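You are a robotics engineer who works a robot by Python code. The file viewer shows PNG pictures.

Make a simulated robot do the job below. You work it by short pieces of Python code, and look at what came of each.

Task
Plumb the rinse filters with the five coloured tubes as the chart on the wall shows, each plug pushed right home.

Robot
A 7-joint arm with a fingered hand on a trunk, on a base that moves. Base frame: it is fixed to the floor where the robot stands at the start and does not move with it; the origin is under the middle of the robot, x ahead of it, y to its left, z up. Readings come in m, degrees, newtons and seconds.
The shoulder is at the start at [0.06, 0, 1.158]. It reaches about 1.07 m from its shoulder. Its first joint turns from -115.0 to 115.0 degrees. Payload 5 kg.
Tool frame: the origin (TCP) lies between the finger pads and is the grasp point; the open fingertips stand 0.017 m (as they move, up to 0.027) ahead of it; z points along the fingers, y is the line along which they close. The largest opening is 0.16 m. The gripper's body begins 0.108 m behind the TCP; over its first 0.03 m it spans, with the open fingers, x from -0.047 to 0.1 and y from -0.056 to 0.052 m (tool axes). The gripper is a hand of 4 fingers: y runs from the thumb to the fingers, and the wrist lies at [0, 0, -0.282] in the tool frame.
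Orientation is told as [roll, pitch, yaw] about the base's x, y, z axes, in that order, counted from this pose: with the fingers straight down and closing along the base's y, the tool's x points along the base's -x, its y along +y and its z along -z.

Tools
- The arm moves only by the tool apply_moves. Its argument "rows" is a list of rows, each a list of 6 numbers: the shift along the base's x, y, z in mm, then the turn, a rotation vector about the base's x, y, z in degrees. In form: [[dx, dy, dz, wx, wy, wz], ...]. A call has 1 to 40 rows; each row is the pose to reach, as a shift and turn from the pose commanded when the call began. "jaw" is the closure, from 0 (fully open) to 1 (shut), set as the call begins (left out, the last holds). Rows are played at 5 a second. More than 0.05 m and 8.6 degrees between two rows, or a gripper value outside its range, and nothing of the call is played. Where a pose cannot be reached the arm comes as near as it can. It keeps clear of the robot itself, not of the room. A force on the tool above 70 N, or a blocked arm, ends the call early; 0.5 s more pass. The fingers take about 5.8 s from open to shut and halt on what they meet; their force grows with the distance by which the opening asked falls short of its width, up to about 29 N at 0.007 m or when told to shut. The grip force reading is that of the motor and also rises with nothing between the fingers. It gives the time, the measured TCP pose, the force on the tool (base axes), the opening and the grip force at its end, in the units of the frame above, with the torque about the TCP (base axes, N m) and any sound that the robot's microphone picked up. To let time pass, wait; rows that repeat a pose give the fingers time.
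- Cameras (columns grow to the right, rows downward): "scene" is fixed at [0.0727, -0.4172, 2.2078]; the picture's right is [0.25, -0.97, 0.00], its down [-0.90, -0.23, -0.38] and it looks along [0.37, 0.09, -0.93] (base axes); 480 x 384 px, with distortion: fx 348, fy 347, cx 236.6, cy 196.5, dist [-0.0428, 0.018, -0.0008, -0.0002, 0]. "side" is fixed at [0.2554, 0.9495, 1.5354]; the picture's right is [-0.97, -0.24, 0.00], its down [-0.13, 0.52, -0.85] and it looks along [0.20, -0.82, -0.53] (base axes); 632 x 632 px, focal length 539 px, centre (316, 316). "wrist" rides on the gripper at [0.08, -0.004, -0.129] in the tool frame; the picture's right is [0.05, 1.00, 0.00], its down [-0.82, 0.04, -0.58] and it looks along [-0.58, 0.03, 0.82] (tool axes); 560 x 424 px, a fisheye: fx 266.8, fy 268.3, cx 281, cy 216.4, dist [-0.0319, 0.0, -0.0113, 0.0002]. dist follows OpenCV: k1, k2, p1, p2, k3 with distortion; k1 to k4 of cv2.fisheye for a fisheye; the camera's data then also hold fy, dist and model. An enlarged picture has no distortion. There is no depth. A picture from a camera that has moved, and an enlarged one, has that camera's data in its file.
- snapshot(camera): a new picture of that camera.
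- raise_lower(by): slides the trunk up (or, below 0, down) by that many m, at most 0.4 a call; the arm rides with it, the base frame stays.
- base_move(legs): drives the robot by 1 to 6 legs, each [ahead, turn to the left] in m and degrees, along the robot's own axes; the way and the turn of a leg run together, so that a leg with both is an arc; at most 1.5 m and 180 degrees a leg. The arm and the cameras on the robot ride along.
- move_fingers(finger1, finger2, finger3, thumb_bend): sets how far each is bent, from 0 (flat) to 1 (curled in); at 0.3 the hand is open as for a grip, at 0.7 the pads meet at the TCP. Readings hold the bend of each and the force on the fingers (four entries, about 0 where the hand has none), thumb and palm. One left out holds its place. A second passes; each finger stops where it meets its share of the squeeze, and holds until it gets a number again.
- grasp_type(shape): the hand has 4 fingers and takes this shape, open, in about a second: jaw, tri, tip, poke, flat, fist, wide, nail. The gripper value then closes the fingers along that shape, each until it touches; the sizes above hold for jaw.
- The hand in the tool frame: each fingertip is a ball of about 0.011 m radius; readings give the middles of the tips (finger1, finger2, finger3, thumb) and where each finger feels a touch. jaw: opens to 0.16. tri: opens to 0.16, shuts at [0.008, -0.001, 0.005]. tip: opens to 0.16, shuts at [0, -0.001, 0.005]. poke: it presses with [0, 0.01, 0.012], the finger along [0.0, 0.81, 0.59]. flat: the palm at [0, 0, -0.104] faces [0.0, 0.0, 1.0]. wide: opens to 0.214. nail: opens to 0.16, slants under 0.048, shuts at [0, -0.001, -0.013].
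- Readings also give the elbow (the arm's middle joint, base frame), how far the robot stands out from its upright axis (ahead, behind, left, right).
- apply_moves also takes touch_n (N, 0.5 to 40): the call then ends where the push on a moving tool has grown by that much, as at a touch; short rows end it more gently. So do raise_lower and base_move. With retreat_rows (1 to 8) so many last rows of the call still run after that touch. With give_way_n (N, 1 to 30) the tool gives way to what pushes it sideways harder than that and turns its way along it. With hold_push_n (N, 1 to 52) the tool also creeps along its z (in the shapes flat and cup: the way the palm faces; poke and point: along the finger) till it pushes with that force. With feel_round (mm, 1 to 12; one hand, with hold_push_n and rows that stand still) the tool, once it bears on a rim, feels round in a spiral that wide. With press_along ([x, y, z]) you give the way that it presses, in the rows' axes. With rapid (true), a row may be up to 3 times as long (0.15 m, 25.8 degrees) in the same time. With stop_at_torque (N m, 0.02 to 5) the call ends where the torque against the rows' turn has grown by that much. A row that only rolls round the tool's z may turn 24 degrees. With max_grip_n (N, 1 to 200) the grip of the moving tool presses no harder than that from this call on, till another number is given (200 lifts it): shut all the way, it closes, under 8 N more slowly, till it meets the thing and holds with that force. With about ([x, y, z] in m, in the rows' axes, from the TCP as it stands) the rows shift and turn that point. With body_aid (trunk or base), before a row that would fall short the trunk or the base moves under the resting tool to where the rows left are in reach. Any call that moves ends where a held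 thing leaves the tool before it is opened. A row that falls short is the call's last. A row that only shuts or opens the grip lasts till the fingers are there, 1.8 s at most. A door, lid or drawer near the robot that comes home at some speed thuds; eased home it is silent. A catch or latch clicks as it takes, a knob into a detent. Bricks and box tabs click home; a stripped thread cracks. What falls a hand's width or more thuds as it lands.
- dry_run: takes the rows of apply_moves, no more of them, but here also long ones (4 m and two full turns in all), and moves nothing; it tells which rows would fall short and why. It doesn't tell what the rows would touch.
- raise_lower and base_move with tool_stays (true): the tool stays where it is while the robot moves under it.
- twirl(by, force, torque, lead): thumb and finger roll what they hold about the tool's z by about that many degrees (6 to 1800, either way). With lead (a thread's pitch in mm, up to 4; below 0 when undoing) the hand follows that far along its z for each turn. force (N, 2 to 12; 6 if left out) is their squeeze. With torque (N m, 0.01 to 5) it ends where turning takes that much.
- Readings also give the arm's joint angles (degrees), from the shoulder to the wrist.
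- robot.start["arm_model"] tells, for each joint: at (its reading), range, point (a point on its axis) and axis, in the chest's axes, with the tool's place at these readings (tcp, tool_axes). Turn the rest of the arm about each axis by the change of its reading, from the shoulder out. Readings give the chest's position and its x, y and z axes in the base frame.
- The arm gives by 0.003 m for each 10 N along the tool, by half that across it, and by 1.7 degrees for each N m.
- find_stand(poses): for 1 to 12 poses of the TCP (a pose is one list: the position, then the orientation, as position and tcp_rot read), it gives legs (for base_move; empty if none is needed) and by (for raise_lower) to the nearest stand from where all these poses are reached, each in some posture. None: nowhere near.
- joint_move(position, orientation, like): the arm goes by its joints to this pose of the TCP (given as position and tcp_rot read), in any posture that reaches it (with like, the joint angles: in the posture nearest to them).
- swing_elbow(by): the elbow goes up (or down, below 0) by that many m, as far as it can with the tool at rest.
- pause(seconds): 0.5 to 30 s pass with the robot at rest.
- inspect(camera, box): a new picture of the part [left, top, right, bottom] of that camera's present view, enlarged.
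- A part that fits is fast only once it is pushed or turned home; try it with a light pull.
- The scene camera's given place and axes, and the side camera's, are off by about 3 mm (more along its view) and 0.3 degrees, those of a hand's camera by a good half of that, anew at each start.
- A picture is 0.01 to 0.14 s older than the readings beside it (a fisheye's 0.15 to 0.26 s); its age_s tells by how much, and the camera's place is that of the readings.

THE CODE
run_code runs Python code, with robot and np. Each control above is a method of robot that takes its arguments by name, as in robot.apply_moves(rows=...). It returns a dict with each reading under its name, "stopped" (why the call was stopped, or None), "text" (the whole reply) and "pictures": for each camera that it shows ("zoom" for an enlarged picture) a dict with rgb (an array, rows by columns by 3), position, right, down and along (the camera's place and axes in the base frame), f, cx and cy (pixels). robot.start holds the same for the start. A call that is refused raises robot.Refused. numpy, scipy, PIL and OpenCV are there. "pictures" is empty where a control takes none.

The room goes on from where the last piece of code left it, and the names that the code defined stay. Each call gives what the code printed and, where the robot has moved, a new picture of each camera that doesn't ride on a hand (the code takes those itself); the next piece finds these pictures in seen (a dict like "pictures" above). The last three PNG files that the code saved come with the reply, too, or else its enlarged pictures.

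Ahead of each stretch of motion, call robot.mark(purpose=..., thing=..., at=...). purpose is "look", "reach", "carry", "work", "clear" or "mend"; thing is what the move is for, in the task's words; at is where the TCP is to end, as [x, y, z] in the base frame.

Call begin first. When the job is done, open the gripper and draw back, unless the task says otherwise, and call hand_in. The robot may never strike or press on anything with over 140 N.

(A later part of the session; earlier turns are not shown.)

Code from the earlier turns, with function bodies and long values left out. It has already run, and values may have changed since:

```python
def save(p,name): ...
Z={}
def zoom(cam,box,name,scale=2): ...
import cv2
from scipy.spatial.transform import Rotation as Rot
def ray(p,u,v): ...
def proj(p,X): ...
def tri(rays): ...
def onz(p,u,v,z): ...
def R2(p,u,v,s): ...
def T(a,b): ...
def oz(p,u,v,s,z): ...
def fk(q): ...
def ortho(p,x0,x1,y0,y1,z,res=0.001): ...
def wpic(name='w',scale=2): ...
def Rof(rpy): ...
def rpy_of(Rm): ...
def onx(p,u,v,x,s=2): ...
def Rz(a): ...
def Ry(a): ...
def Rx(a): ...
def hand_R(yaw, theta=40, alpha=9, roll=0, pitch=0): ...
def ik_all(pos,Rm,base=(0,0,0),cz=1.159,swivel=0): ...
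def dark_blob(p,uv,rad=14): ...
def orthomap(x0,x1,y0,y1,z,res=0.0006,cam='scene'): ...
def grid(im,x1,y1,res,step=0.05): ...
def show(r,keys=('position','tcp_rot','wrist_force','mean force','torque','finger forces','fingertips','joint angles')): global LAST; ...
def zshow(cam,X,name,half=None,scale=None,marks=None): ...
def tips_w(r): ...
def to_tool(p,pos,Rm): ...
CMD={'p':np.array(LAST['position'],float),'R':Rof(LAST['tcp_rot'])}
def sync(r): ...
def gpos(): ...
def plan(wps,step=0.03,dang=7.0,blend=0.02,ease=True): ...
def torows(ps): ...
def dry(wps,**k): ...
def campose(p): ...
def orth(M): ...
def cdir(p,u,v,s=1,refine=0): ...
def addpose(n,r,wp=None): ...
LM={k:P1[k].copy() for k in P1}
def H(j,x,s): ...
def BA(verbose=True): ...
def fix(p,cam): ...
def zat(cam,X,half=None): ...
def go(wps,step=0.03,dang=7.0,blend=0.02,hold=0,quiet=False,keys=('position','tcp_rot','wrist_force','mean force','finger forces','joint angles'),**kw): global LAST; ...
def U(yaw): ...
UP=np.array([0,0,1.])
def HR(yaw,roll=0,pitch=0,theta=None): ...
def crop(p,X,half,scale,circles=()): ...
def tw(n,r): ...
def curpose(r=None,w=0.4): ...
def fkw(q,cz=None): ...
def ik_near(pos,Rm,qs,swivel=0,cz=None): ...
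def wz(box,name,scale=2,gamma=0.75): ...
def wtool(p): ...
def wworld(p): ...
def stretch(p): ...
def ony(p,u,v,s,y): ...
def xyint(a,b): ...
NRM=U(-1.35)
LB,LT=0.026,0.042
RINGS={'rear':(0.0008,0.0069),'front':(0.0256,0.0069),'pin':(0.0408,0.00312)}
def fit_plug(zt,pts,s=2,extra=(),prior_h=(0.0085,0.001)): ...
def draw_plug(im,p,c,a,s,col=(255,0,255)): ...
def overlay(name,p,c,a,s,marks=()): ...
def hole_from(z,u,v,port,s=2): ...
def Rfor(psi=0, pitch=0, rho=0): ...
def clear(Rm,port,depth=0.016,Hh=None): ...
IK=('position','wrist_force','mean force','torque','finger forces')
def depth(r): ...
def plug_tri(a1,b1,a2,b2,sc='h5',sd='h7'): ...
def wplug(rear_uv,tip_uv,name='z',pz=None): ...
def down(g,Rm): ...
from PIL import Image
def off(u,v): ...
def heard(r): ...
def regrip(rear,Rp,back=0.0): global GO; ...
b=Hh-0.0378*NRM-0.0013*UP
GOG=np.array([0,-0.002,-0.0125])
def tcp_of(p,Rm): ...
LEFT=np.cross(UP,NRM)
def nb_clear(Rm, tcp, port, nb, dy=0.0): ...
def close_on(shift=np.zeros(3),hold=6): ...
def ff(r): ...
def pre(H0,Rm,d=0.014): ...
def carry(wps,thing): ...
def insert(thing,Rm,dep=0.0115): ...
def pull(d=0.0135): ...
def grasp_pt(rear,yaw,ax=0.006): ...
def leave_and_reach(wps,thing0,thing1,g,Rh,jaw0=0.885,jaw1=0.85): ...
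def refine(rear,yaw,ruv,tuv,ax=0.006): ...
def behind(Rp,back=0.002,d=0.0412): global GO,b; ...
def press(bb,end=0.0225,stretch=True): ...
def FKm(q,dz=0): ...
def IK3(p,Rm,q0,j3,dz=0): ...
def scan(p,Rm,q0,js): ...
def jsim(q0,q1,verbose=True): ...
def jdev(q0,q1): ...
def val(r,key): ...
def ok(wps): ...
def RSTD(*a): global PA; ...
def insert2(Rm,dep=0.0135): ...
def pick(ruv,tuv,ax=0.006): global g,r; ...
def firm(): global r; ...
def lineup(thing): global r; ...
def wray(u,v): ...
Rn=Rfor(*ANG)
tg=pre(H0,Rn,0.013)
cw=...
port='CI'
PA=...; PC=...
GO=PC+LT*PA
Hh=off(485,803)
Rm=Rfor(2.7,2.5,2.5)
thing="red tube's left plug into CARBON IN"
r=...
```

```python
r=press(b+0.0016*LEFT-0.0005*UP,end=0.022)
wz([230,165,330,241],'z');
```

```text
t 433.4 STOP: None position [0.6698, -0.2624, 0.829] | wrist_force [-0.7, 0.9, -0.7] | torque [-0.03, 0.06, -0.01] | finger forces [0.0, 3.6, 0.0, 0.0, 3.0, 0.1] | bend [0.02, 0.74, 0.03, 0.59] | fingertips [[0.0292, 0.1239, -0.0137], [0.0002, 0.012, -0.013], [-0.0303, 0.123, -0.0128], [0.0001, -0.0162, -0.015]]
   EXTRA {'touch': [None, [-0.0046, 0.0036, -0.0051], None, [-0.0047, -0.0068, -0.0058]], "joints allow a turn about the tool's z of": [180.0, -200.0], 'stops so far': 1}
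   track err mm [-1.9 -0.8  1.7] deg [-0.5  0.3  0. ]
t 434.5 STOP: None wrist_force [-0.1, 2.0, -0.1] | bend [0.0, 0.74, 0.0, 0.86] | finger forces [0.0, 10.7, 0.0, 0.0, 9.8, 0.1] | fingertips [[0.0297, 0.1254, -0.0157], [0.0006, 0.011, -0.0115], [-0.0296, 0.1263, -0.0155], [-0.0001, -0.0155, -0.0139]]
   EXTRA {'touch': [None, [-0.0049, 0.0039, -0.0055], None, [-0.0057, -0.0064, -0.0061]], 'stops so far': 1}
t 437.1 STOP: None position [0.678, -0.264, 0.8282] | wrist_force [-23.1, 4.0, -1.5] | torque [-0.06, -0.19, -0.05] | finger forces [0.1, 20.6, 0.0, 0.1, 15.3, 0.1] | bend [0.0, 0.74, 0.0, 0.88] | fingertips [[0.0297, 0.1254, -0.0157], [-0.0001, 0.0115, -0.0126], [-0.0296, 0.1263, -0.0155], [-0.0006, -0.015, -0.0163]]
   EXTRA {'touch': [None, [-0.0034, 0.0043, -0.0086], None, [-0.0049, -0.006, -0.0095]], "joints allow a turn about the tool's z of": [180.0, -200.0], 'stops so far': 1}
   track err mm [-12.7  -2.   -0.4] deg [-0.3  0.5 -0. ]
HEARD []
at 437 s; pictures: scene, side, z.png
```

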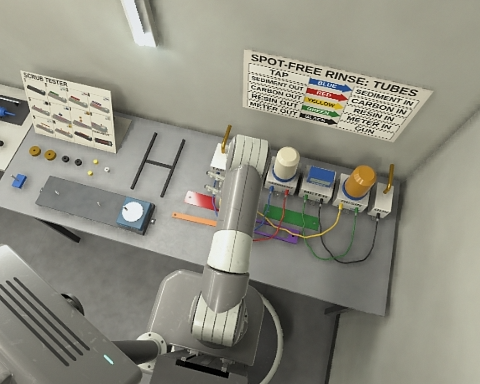

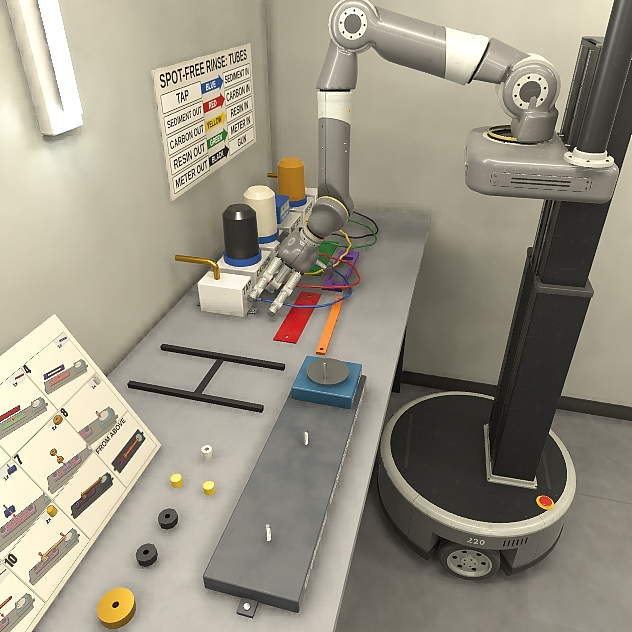

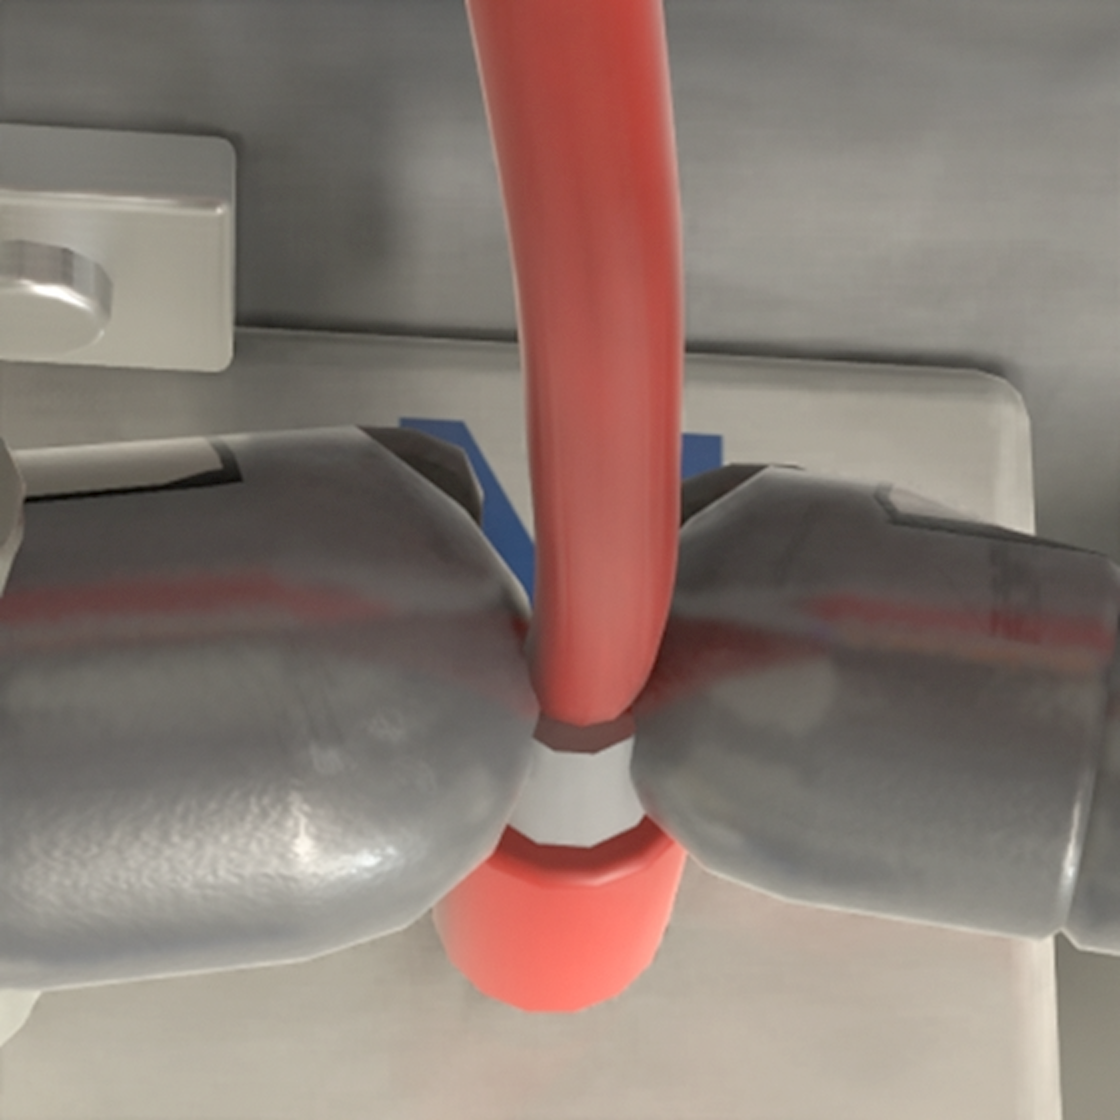

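```python
r=go([(gpos()+0.003*NRM+0.0015*LEFT,None,0.001)],hold=1,keys=IK); print(heard(r))
wz([230,165,330,241],'z');
```

```text
t 438.3 STOP: None position [0.6806, -0.2628, 0.8275] | wrist_force [-19.5, 1.3, -2.7] | torque [-0.01, -0.18, -0.09] | finger forces [0.0, 16.9, 0.1, 0.1, 17.6, 0.1]
   EXTRA {'touch': [None, [-0.0017, 0.0042, -0.0098], None, [-0.0069, -0.0053, -0.0078]], "joints allow a turn about the tool's z of": [180.0, -200.0], 'heard': 'snap', 'stops so far': 1}
   track err mm [-13.1  -2.2  -1.1] deg [-0.3  0.5 -0.1]
['heard: snap']
at 438 s; pictures: scene, side, z.png
```

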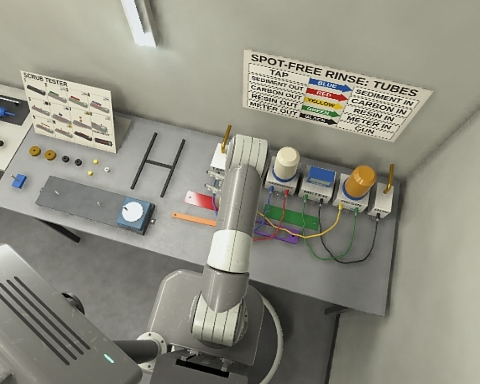

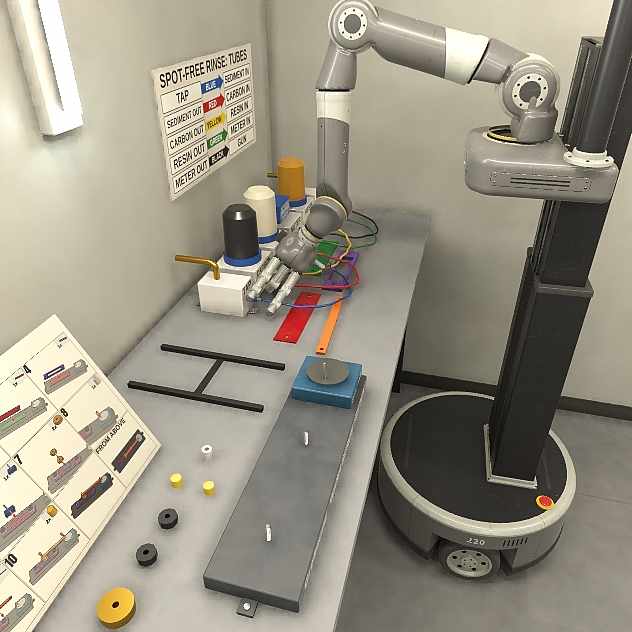

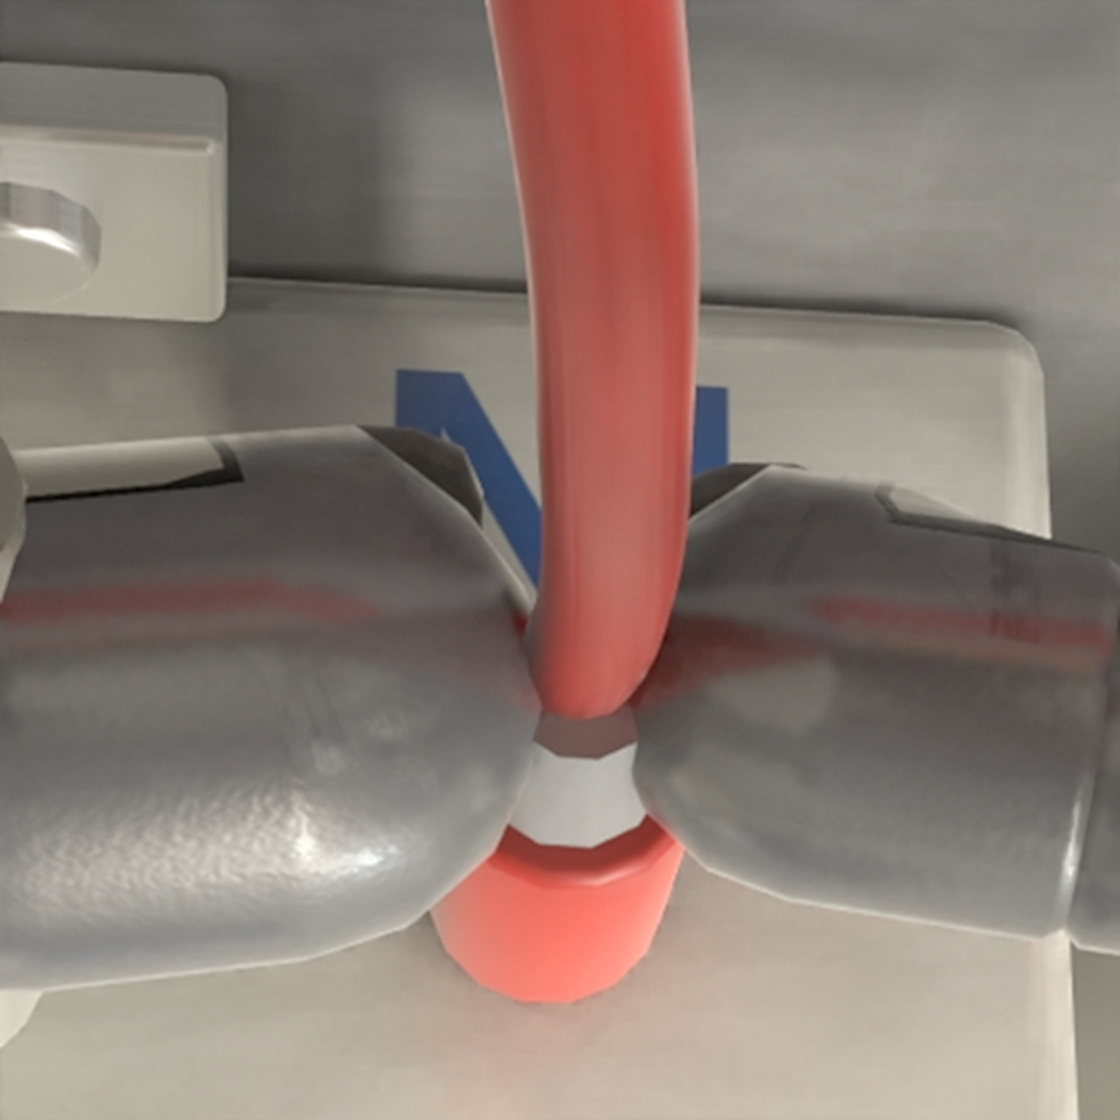

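```python
r=pull(0.014)
wz([230,165,330,241],'z');
```

```text
t 439.6 STOP: None position [0.6802, -0.2628, 0.8292] | wrist_force [1.5, 1.1, 0.5] | torque [-0.02, 0.06, -0.03] | finger forces [0.0, 9.3, 0.0, 0.0, 9.8, 0.2]
   EXTRA {'touch': [None, [-0.0025, 0.0019, -0.0088], None, [-0.0056, -0.0059, -0.0063]], "joints allow a turn about the tool's z of": [180.0, -200.0], 'stops so far': 1}
   track err mm [ 0.5 -2.5  0.6] deg [-0.3  0.  -0. ]
HEARD []
at 440 s; pictures: scene, side, z.png
```

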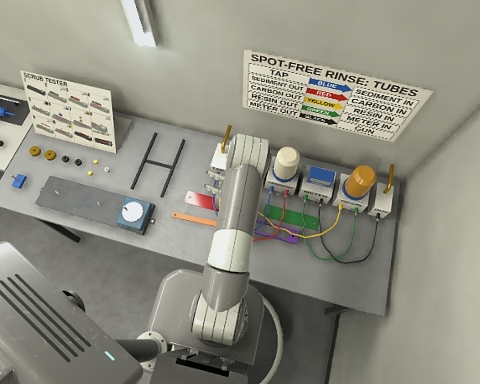

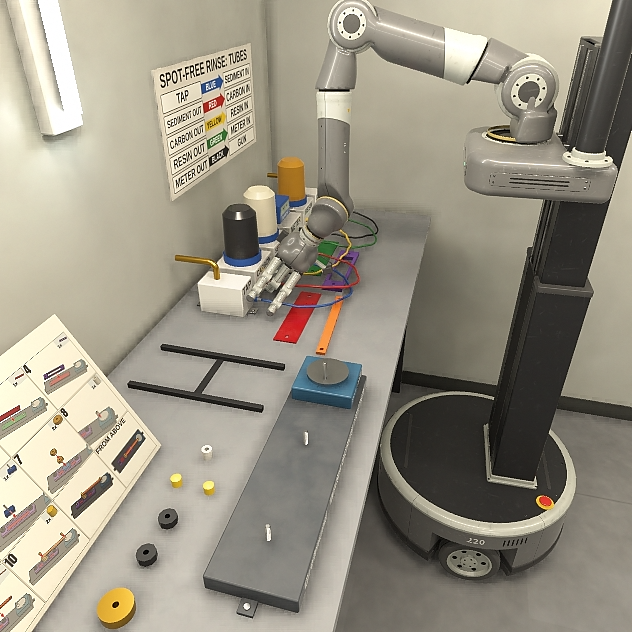

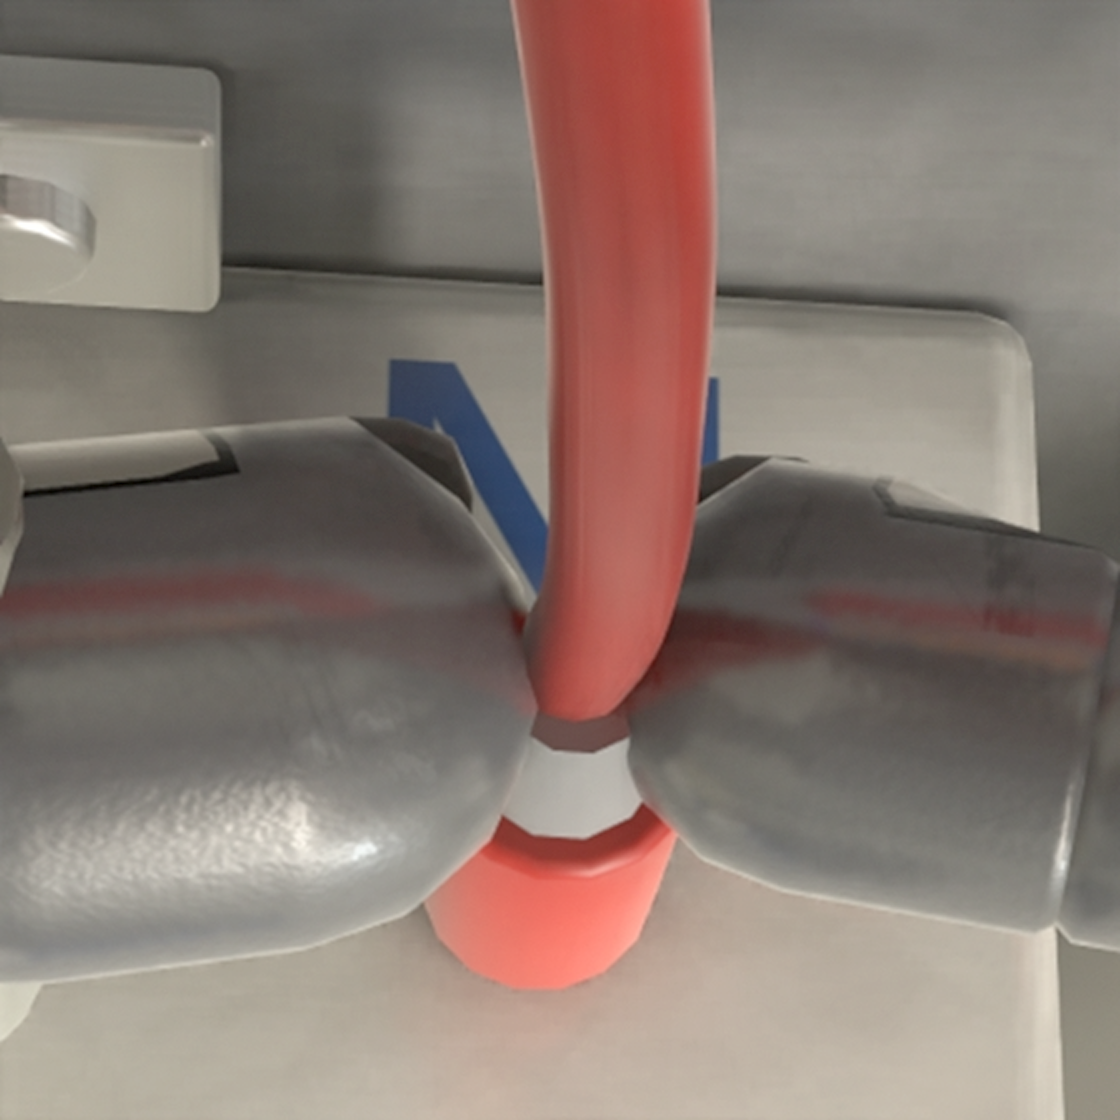

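```python
r=pull(0.002)
wz([230,165,330,241],'z')
GOs=GO.copy(); GO=GOG.copy(); g0=gpos()
Re=hand_R(-1,30,0)
out1=[(g0+0.001*UP,None,0.0005),(g0+0.028*UP-0.006*NRM,None,0.014)]
out2=[(g0+0.07*UP-0.03*NRM,None,0.02),(np.array([0.53,-0.25,1.0]),Re,0.025)]
ok(out1+out2); print(g0)
```

```text
t 440.1 STOP: None position [0.6797, -0.2628, 0.8292] | wrist_force [4.5, 2.8, -0.6] | torque [-0.02, 0.07, -0.03] | finger forces [0.0, 8.4, 0.0, 0.0, 8.9, 0.0]
   EXTRA {'touch': [None, [-0.0024, 0.0035, -0.01], None, [-0.0052, -0.0065, -0.0074]], "joints allow a turn about the tool's z of": [180.0, -200.0], 'stops so far': 1}
   track err mm [ 2.  -2.6  0.6] deg [-0.3  0.  -0. ]
HEARD []
every row is in reach
[ 0.6704 -0.2628  0.8386]
at 440 s; pictures: scene, side, z.png
```

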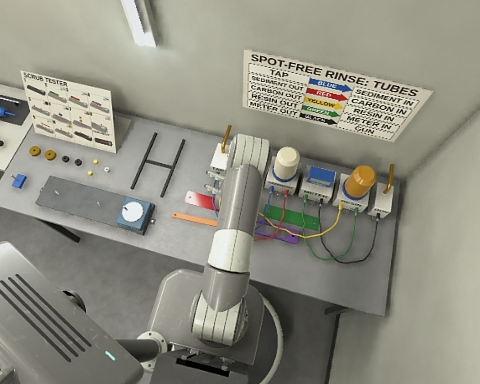

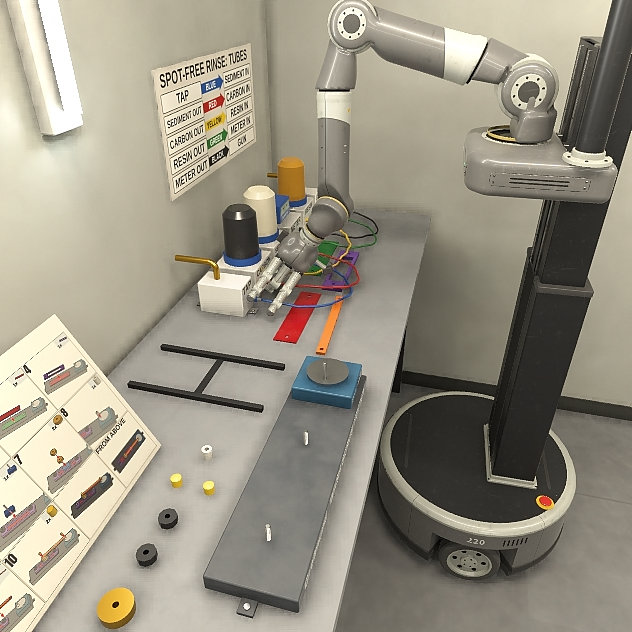

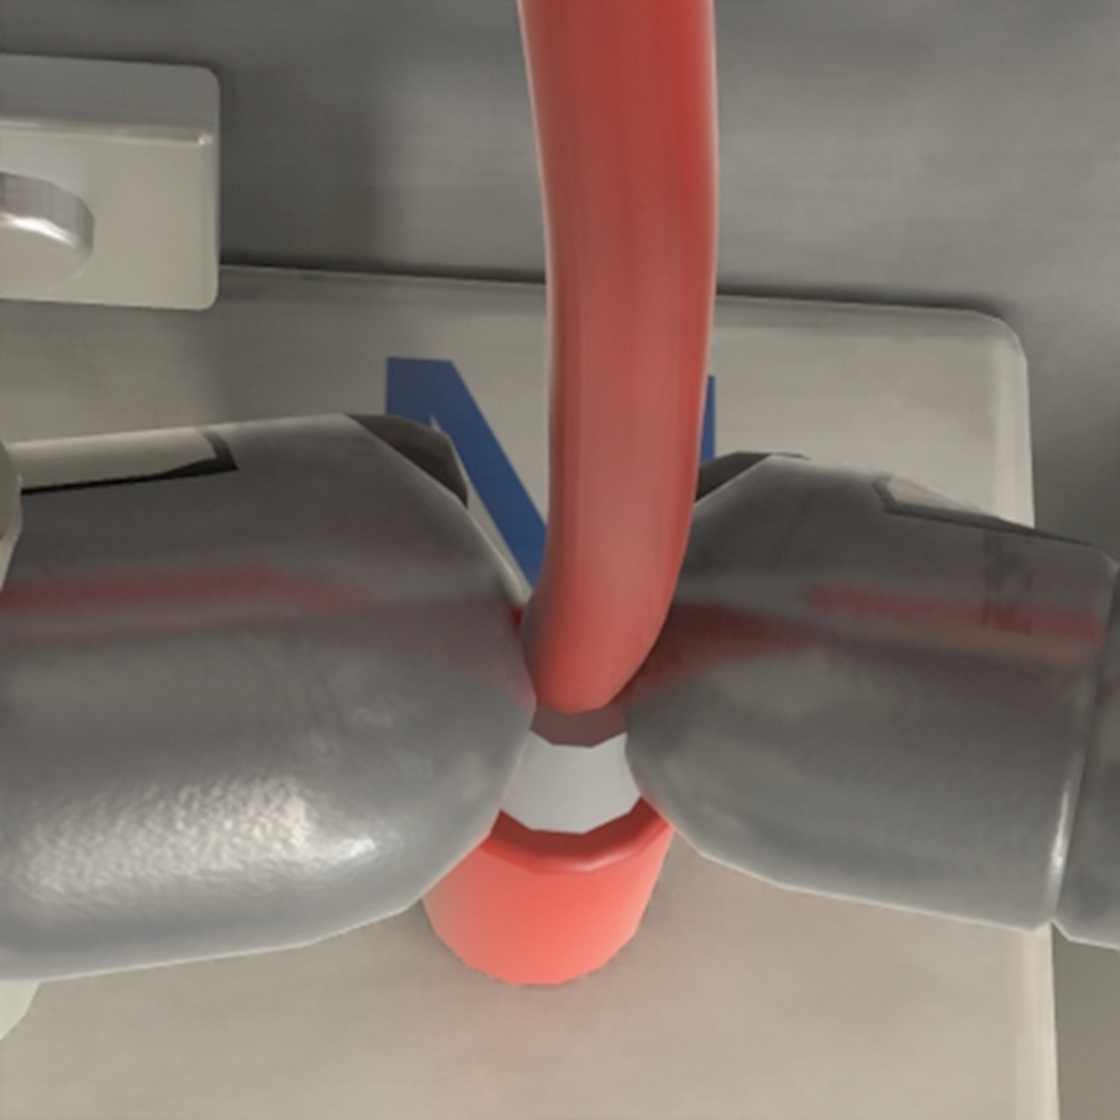

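```python
robot.mark(purpose='clear',thing="red tube's plug in CARBON IN",at=tcp_of(out2[-1][0],Re))
r=go(out1,jaw=0.885,blend=0.0005,keys=IK)
if not r['stopped'] and max(ff(r))<1.5 and ok(out2):
    r=go(out2,jaw=0.0,keys=IK+('width','bend'))
print(heard(r)); wpic('w')
```

```text
t 441.9 STOP: None position [0.6686, -0.2626, 0.8573] | wrist_force [0.0, 1.1, -0.1] | torque [0.0, 0.01, 0.01] | finger forces [0.0, 0.1, 0.1, 0.0, 0.0, 0.1]
   EXTRA {"joints allow a turn about the tool's z of": [200.0, -200.0], 'stops so far': 1}
   track err mm [-3.1 -2.5  0.7] deg [-0.3 -0.1  0.2]
every row is in reach
t 444.3 STOP: None position [0.5337, -0.2504, 0.9911] | wrist_force [-0.7, 0.3, 0.0] | torque [0.03, 0.01, 0.0] | finger forces [0.1, 0.1, 0.1, 0.0, 0.0, 0.0] | width 0.1591 | bend [0.01, 0.3, 0.02, 0.29]
   EXTRA {"joints allow a turn about the tool's z of": [310.0, -230.0], 'stops so far': 1}
   track err mm [-2.6 -2.3  1.9] deg [-0.2 -0.1  0.2]
[]
at 444 s; pictures: scene, side, w.png
```

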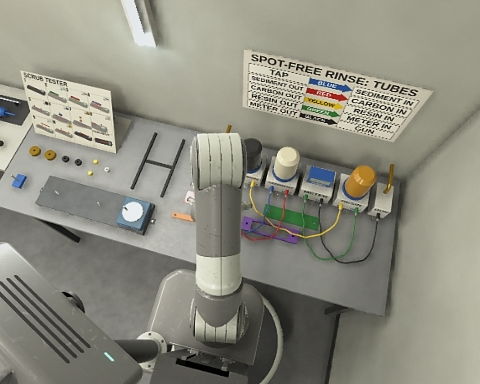

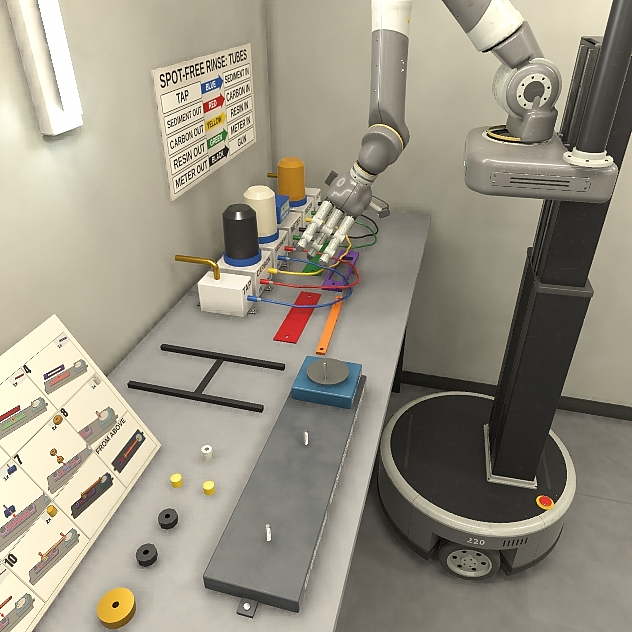

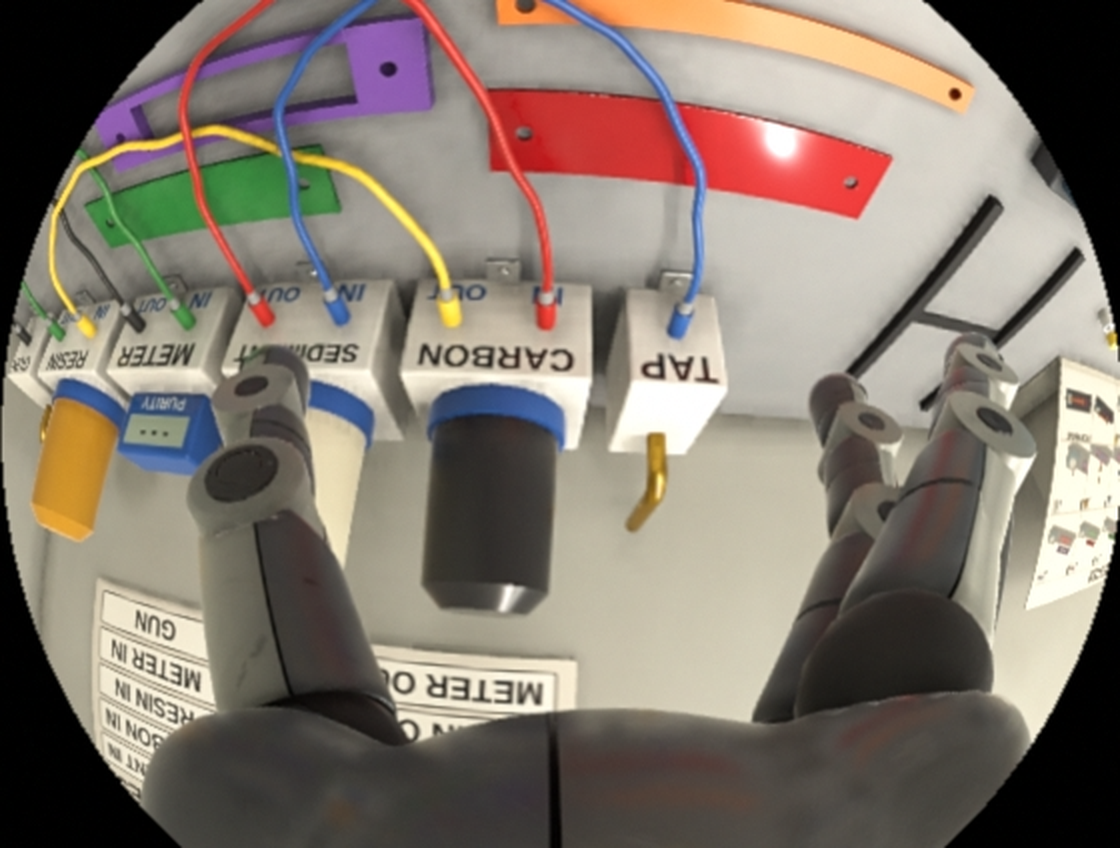

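```python
zshow('side',(LM['TAP']+LM['SO'])/2,'h1',half=36,scale=1.8)
zshow('side',(LM['MI']+LM['GUN'])/2,'h2',half=30,scale=1.8)
p=robot.inspect(camera='scene',box=[235,45,440,275])['pictures']['zoom']
Image.fromarray(cv2.resize(np.asarray(p['rgb']).astype(np.uint8),None,fx=2.5,fy=2.5,interpolation=cv2.INTER_CUBIC)).save('h3.png')
```

```text
at 444 s; pictures: h1.png, h2.png, h3.png
```

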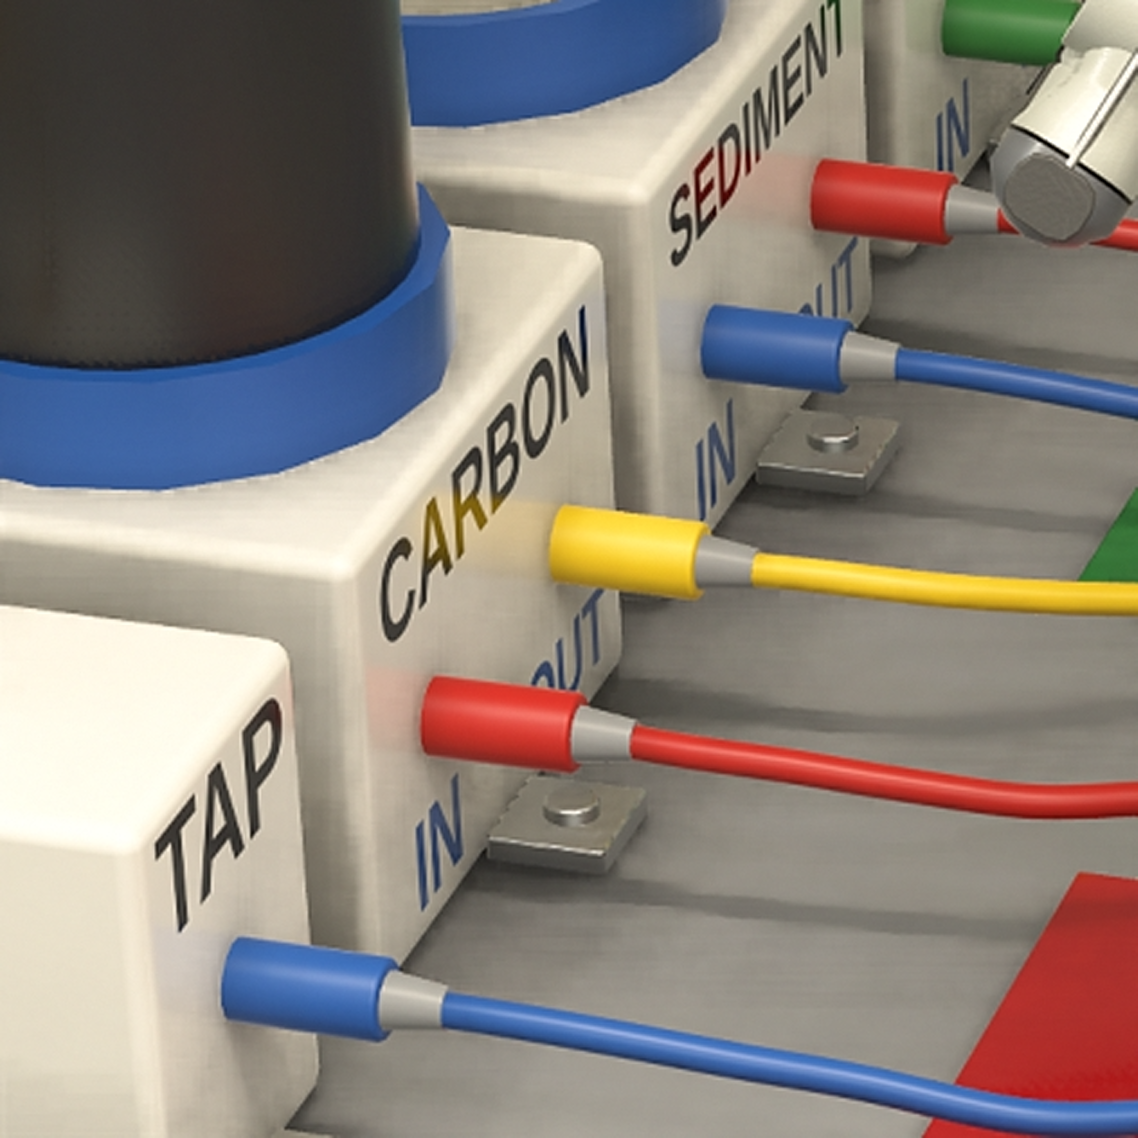

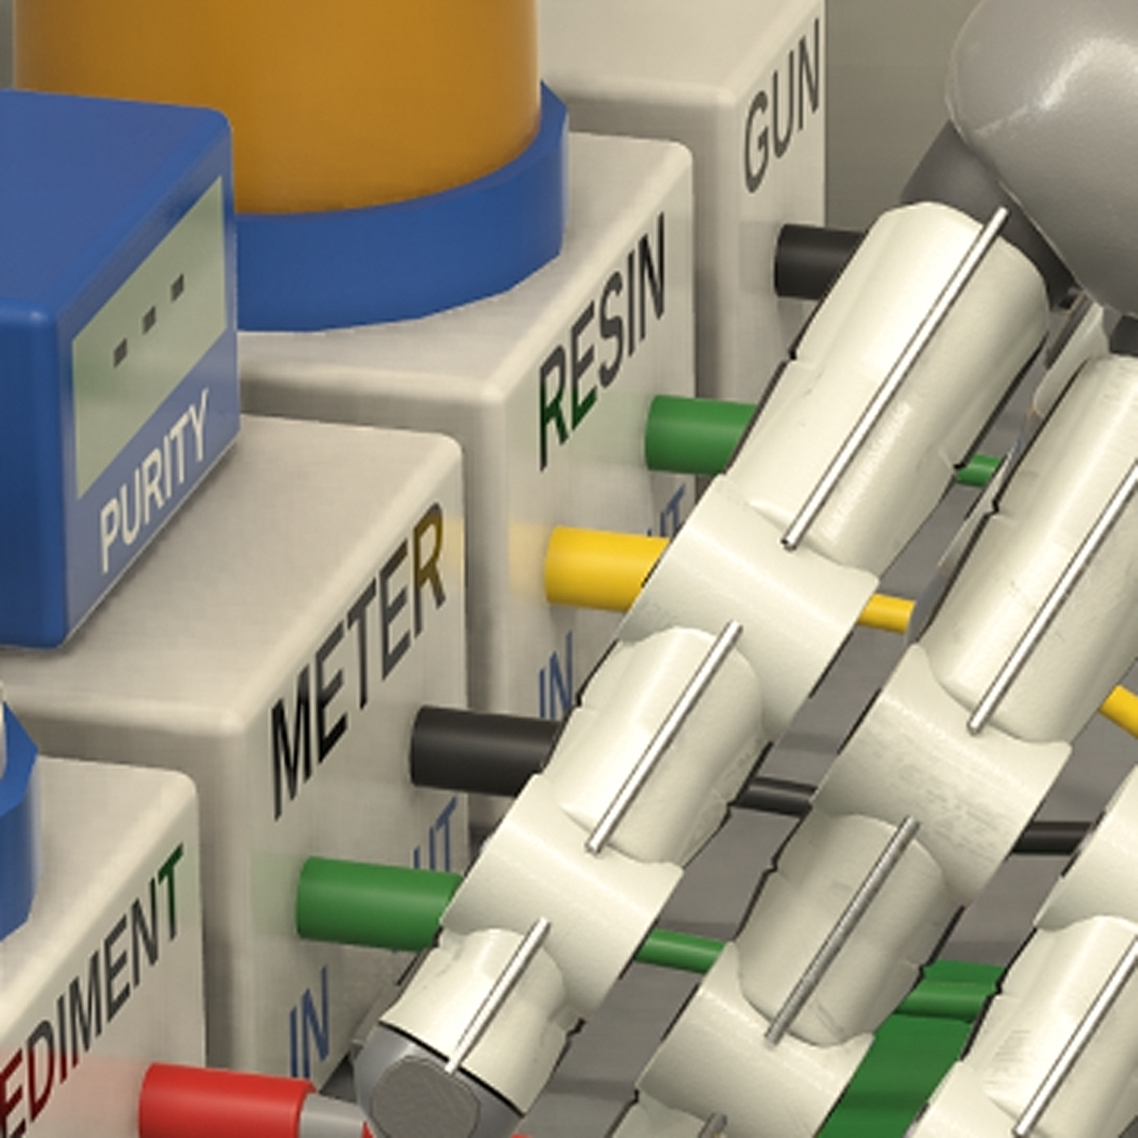

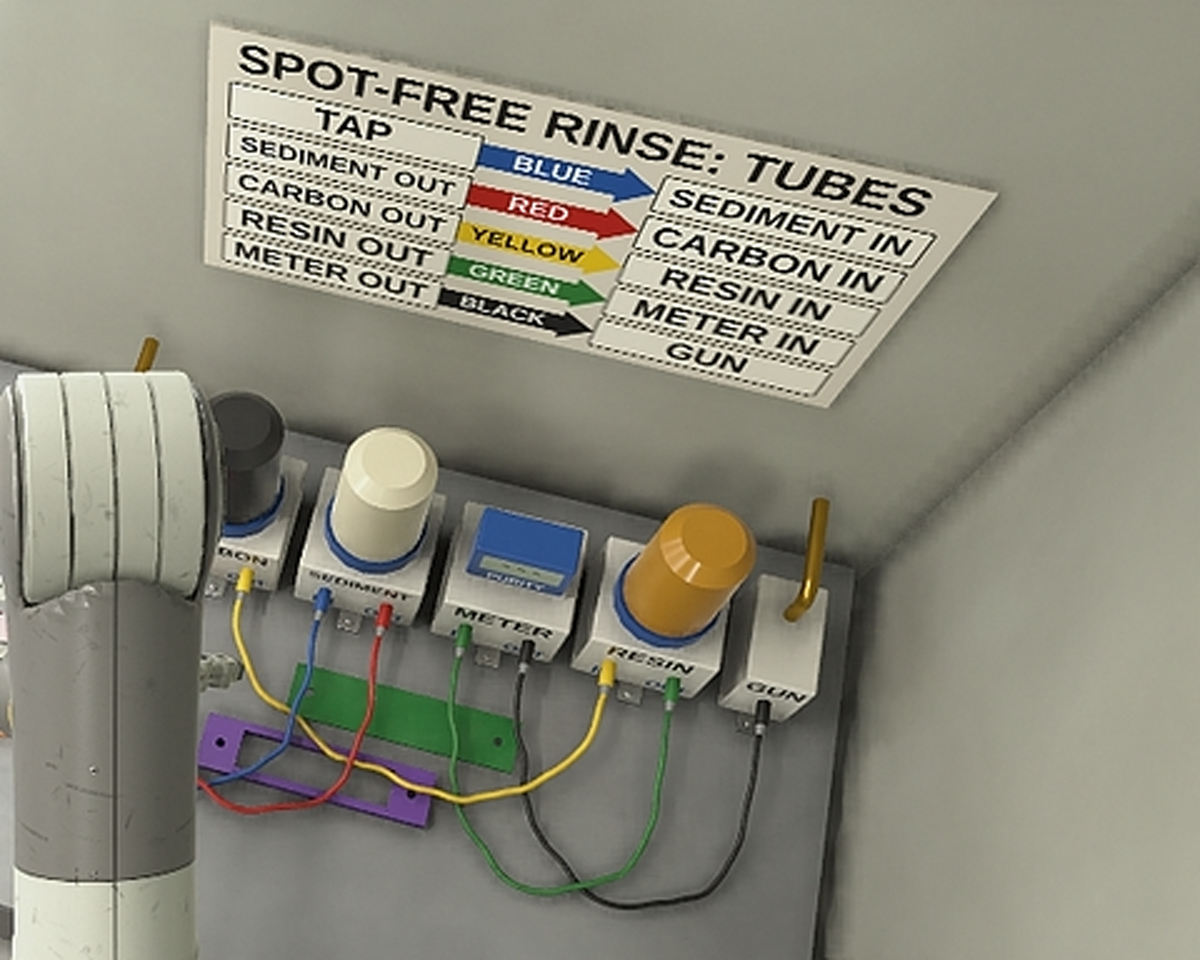

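```python
ks=['redRh','orRh','puLh','puRh','grRh','grLh','redLh','orLh']
zshow('side',np.array([0.53,-0.2,0.803]),'h1',half=62,scale=1.8,marks=[LM[k] for k in ks])
zshow('scene',np.array([0.56,-0.5,0.803]),'h2',half=45,scale=2,marks=[LM[k] for k in ks])
a=np.asarray(robot.start['pictures']['side']['rgb']).astype(np.uint8); b_=np.asarray(robot.snapshot(camera='side')['pictures']['side']['rgb']).astype(np.uint8)
Image.fromarray(np.hstack([a,b_])).save('h3.png')
```

```text
at 444 s; pictures: h1.png, h2.png, h3.png
```

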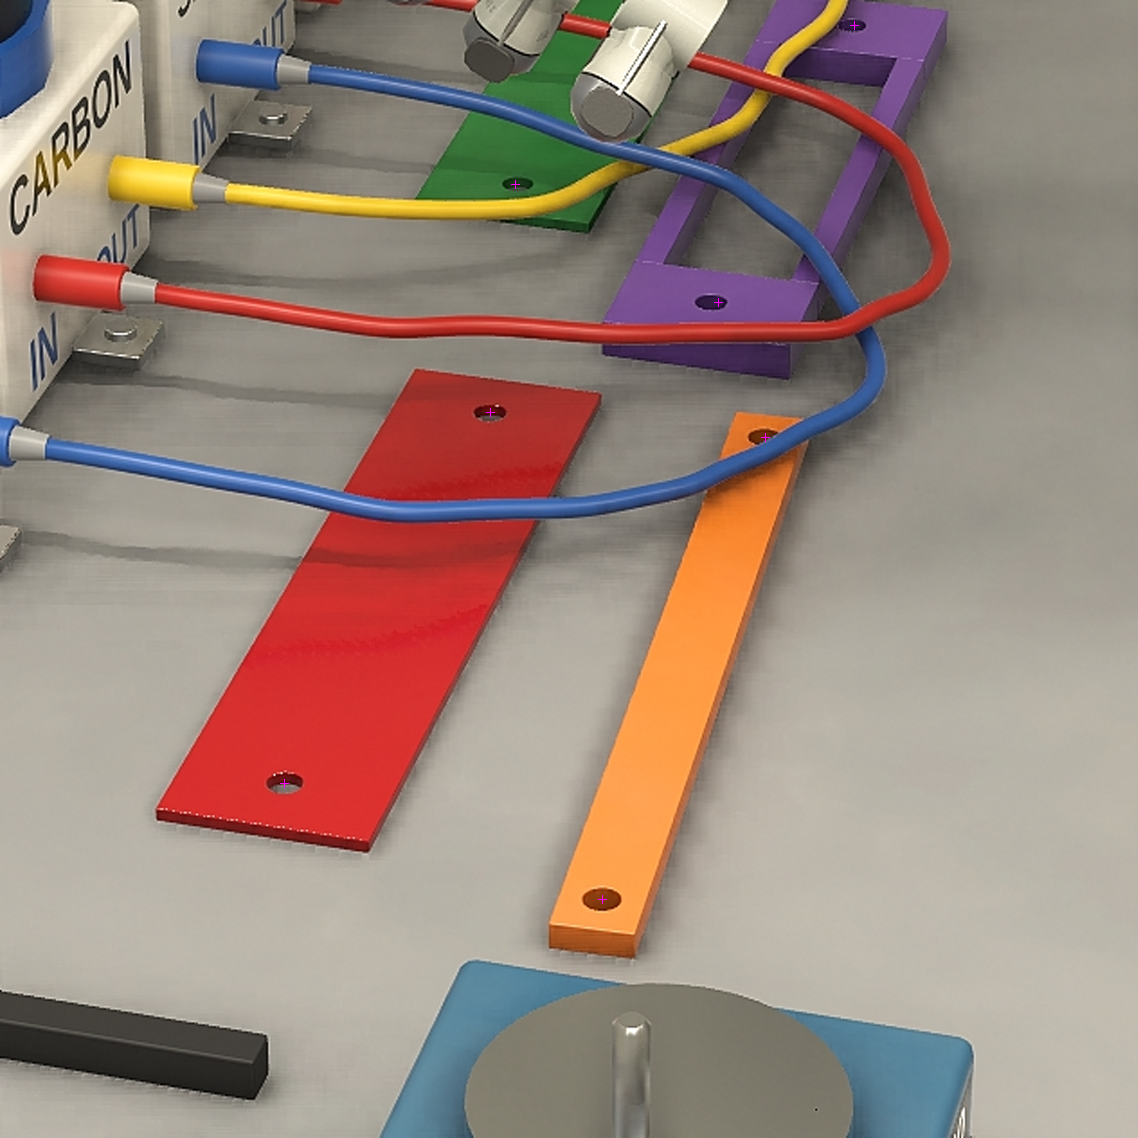

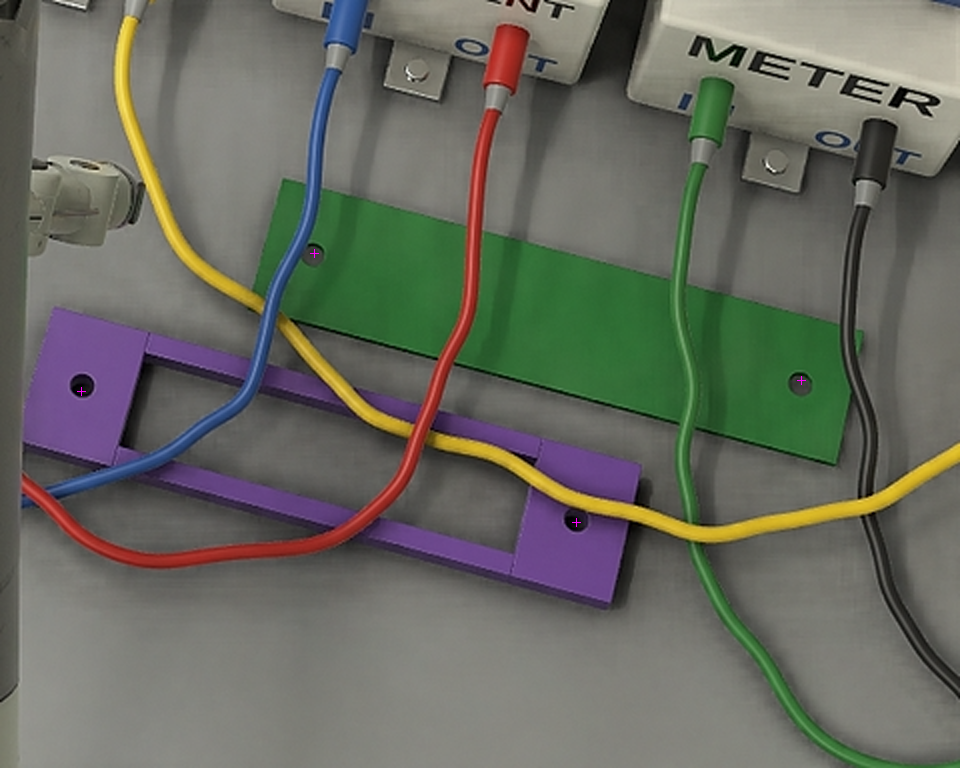

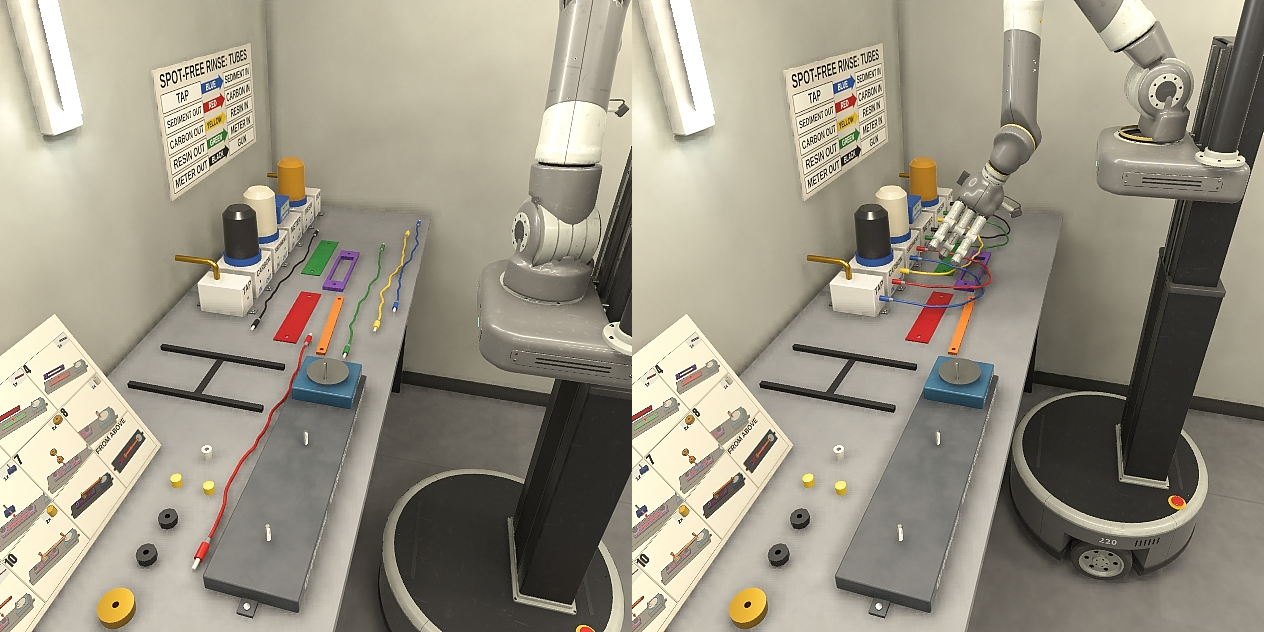

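Request:
hand_in()

```text
Handed in.
```

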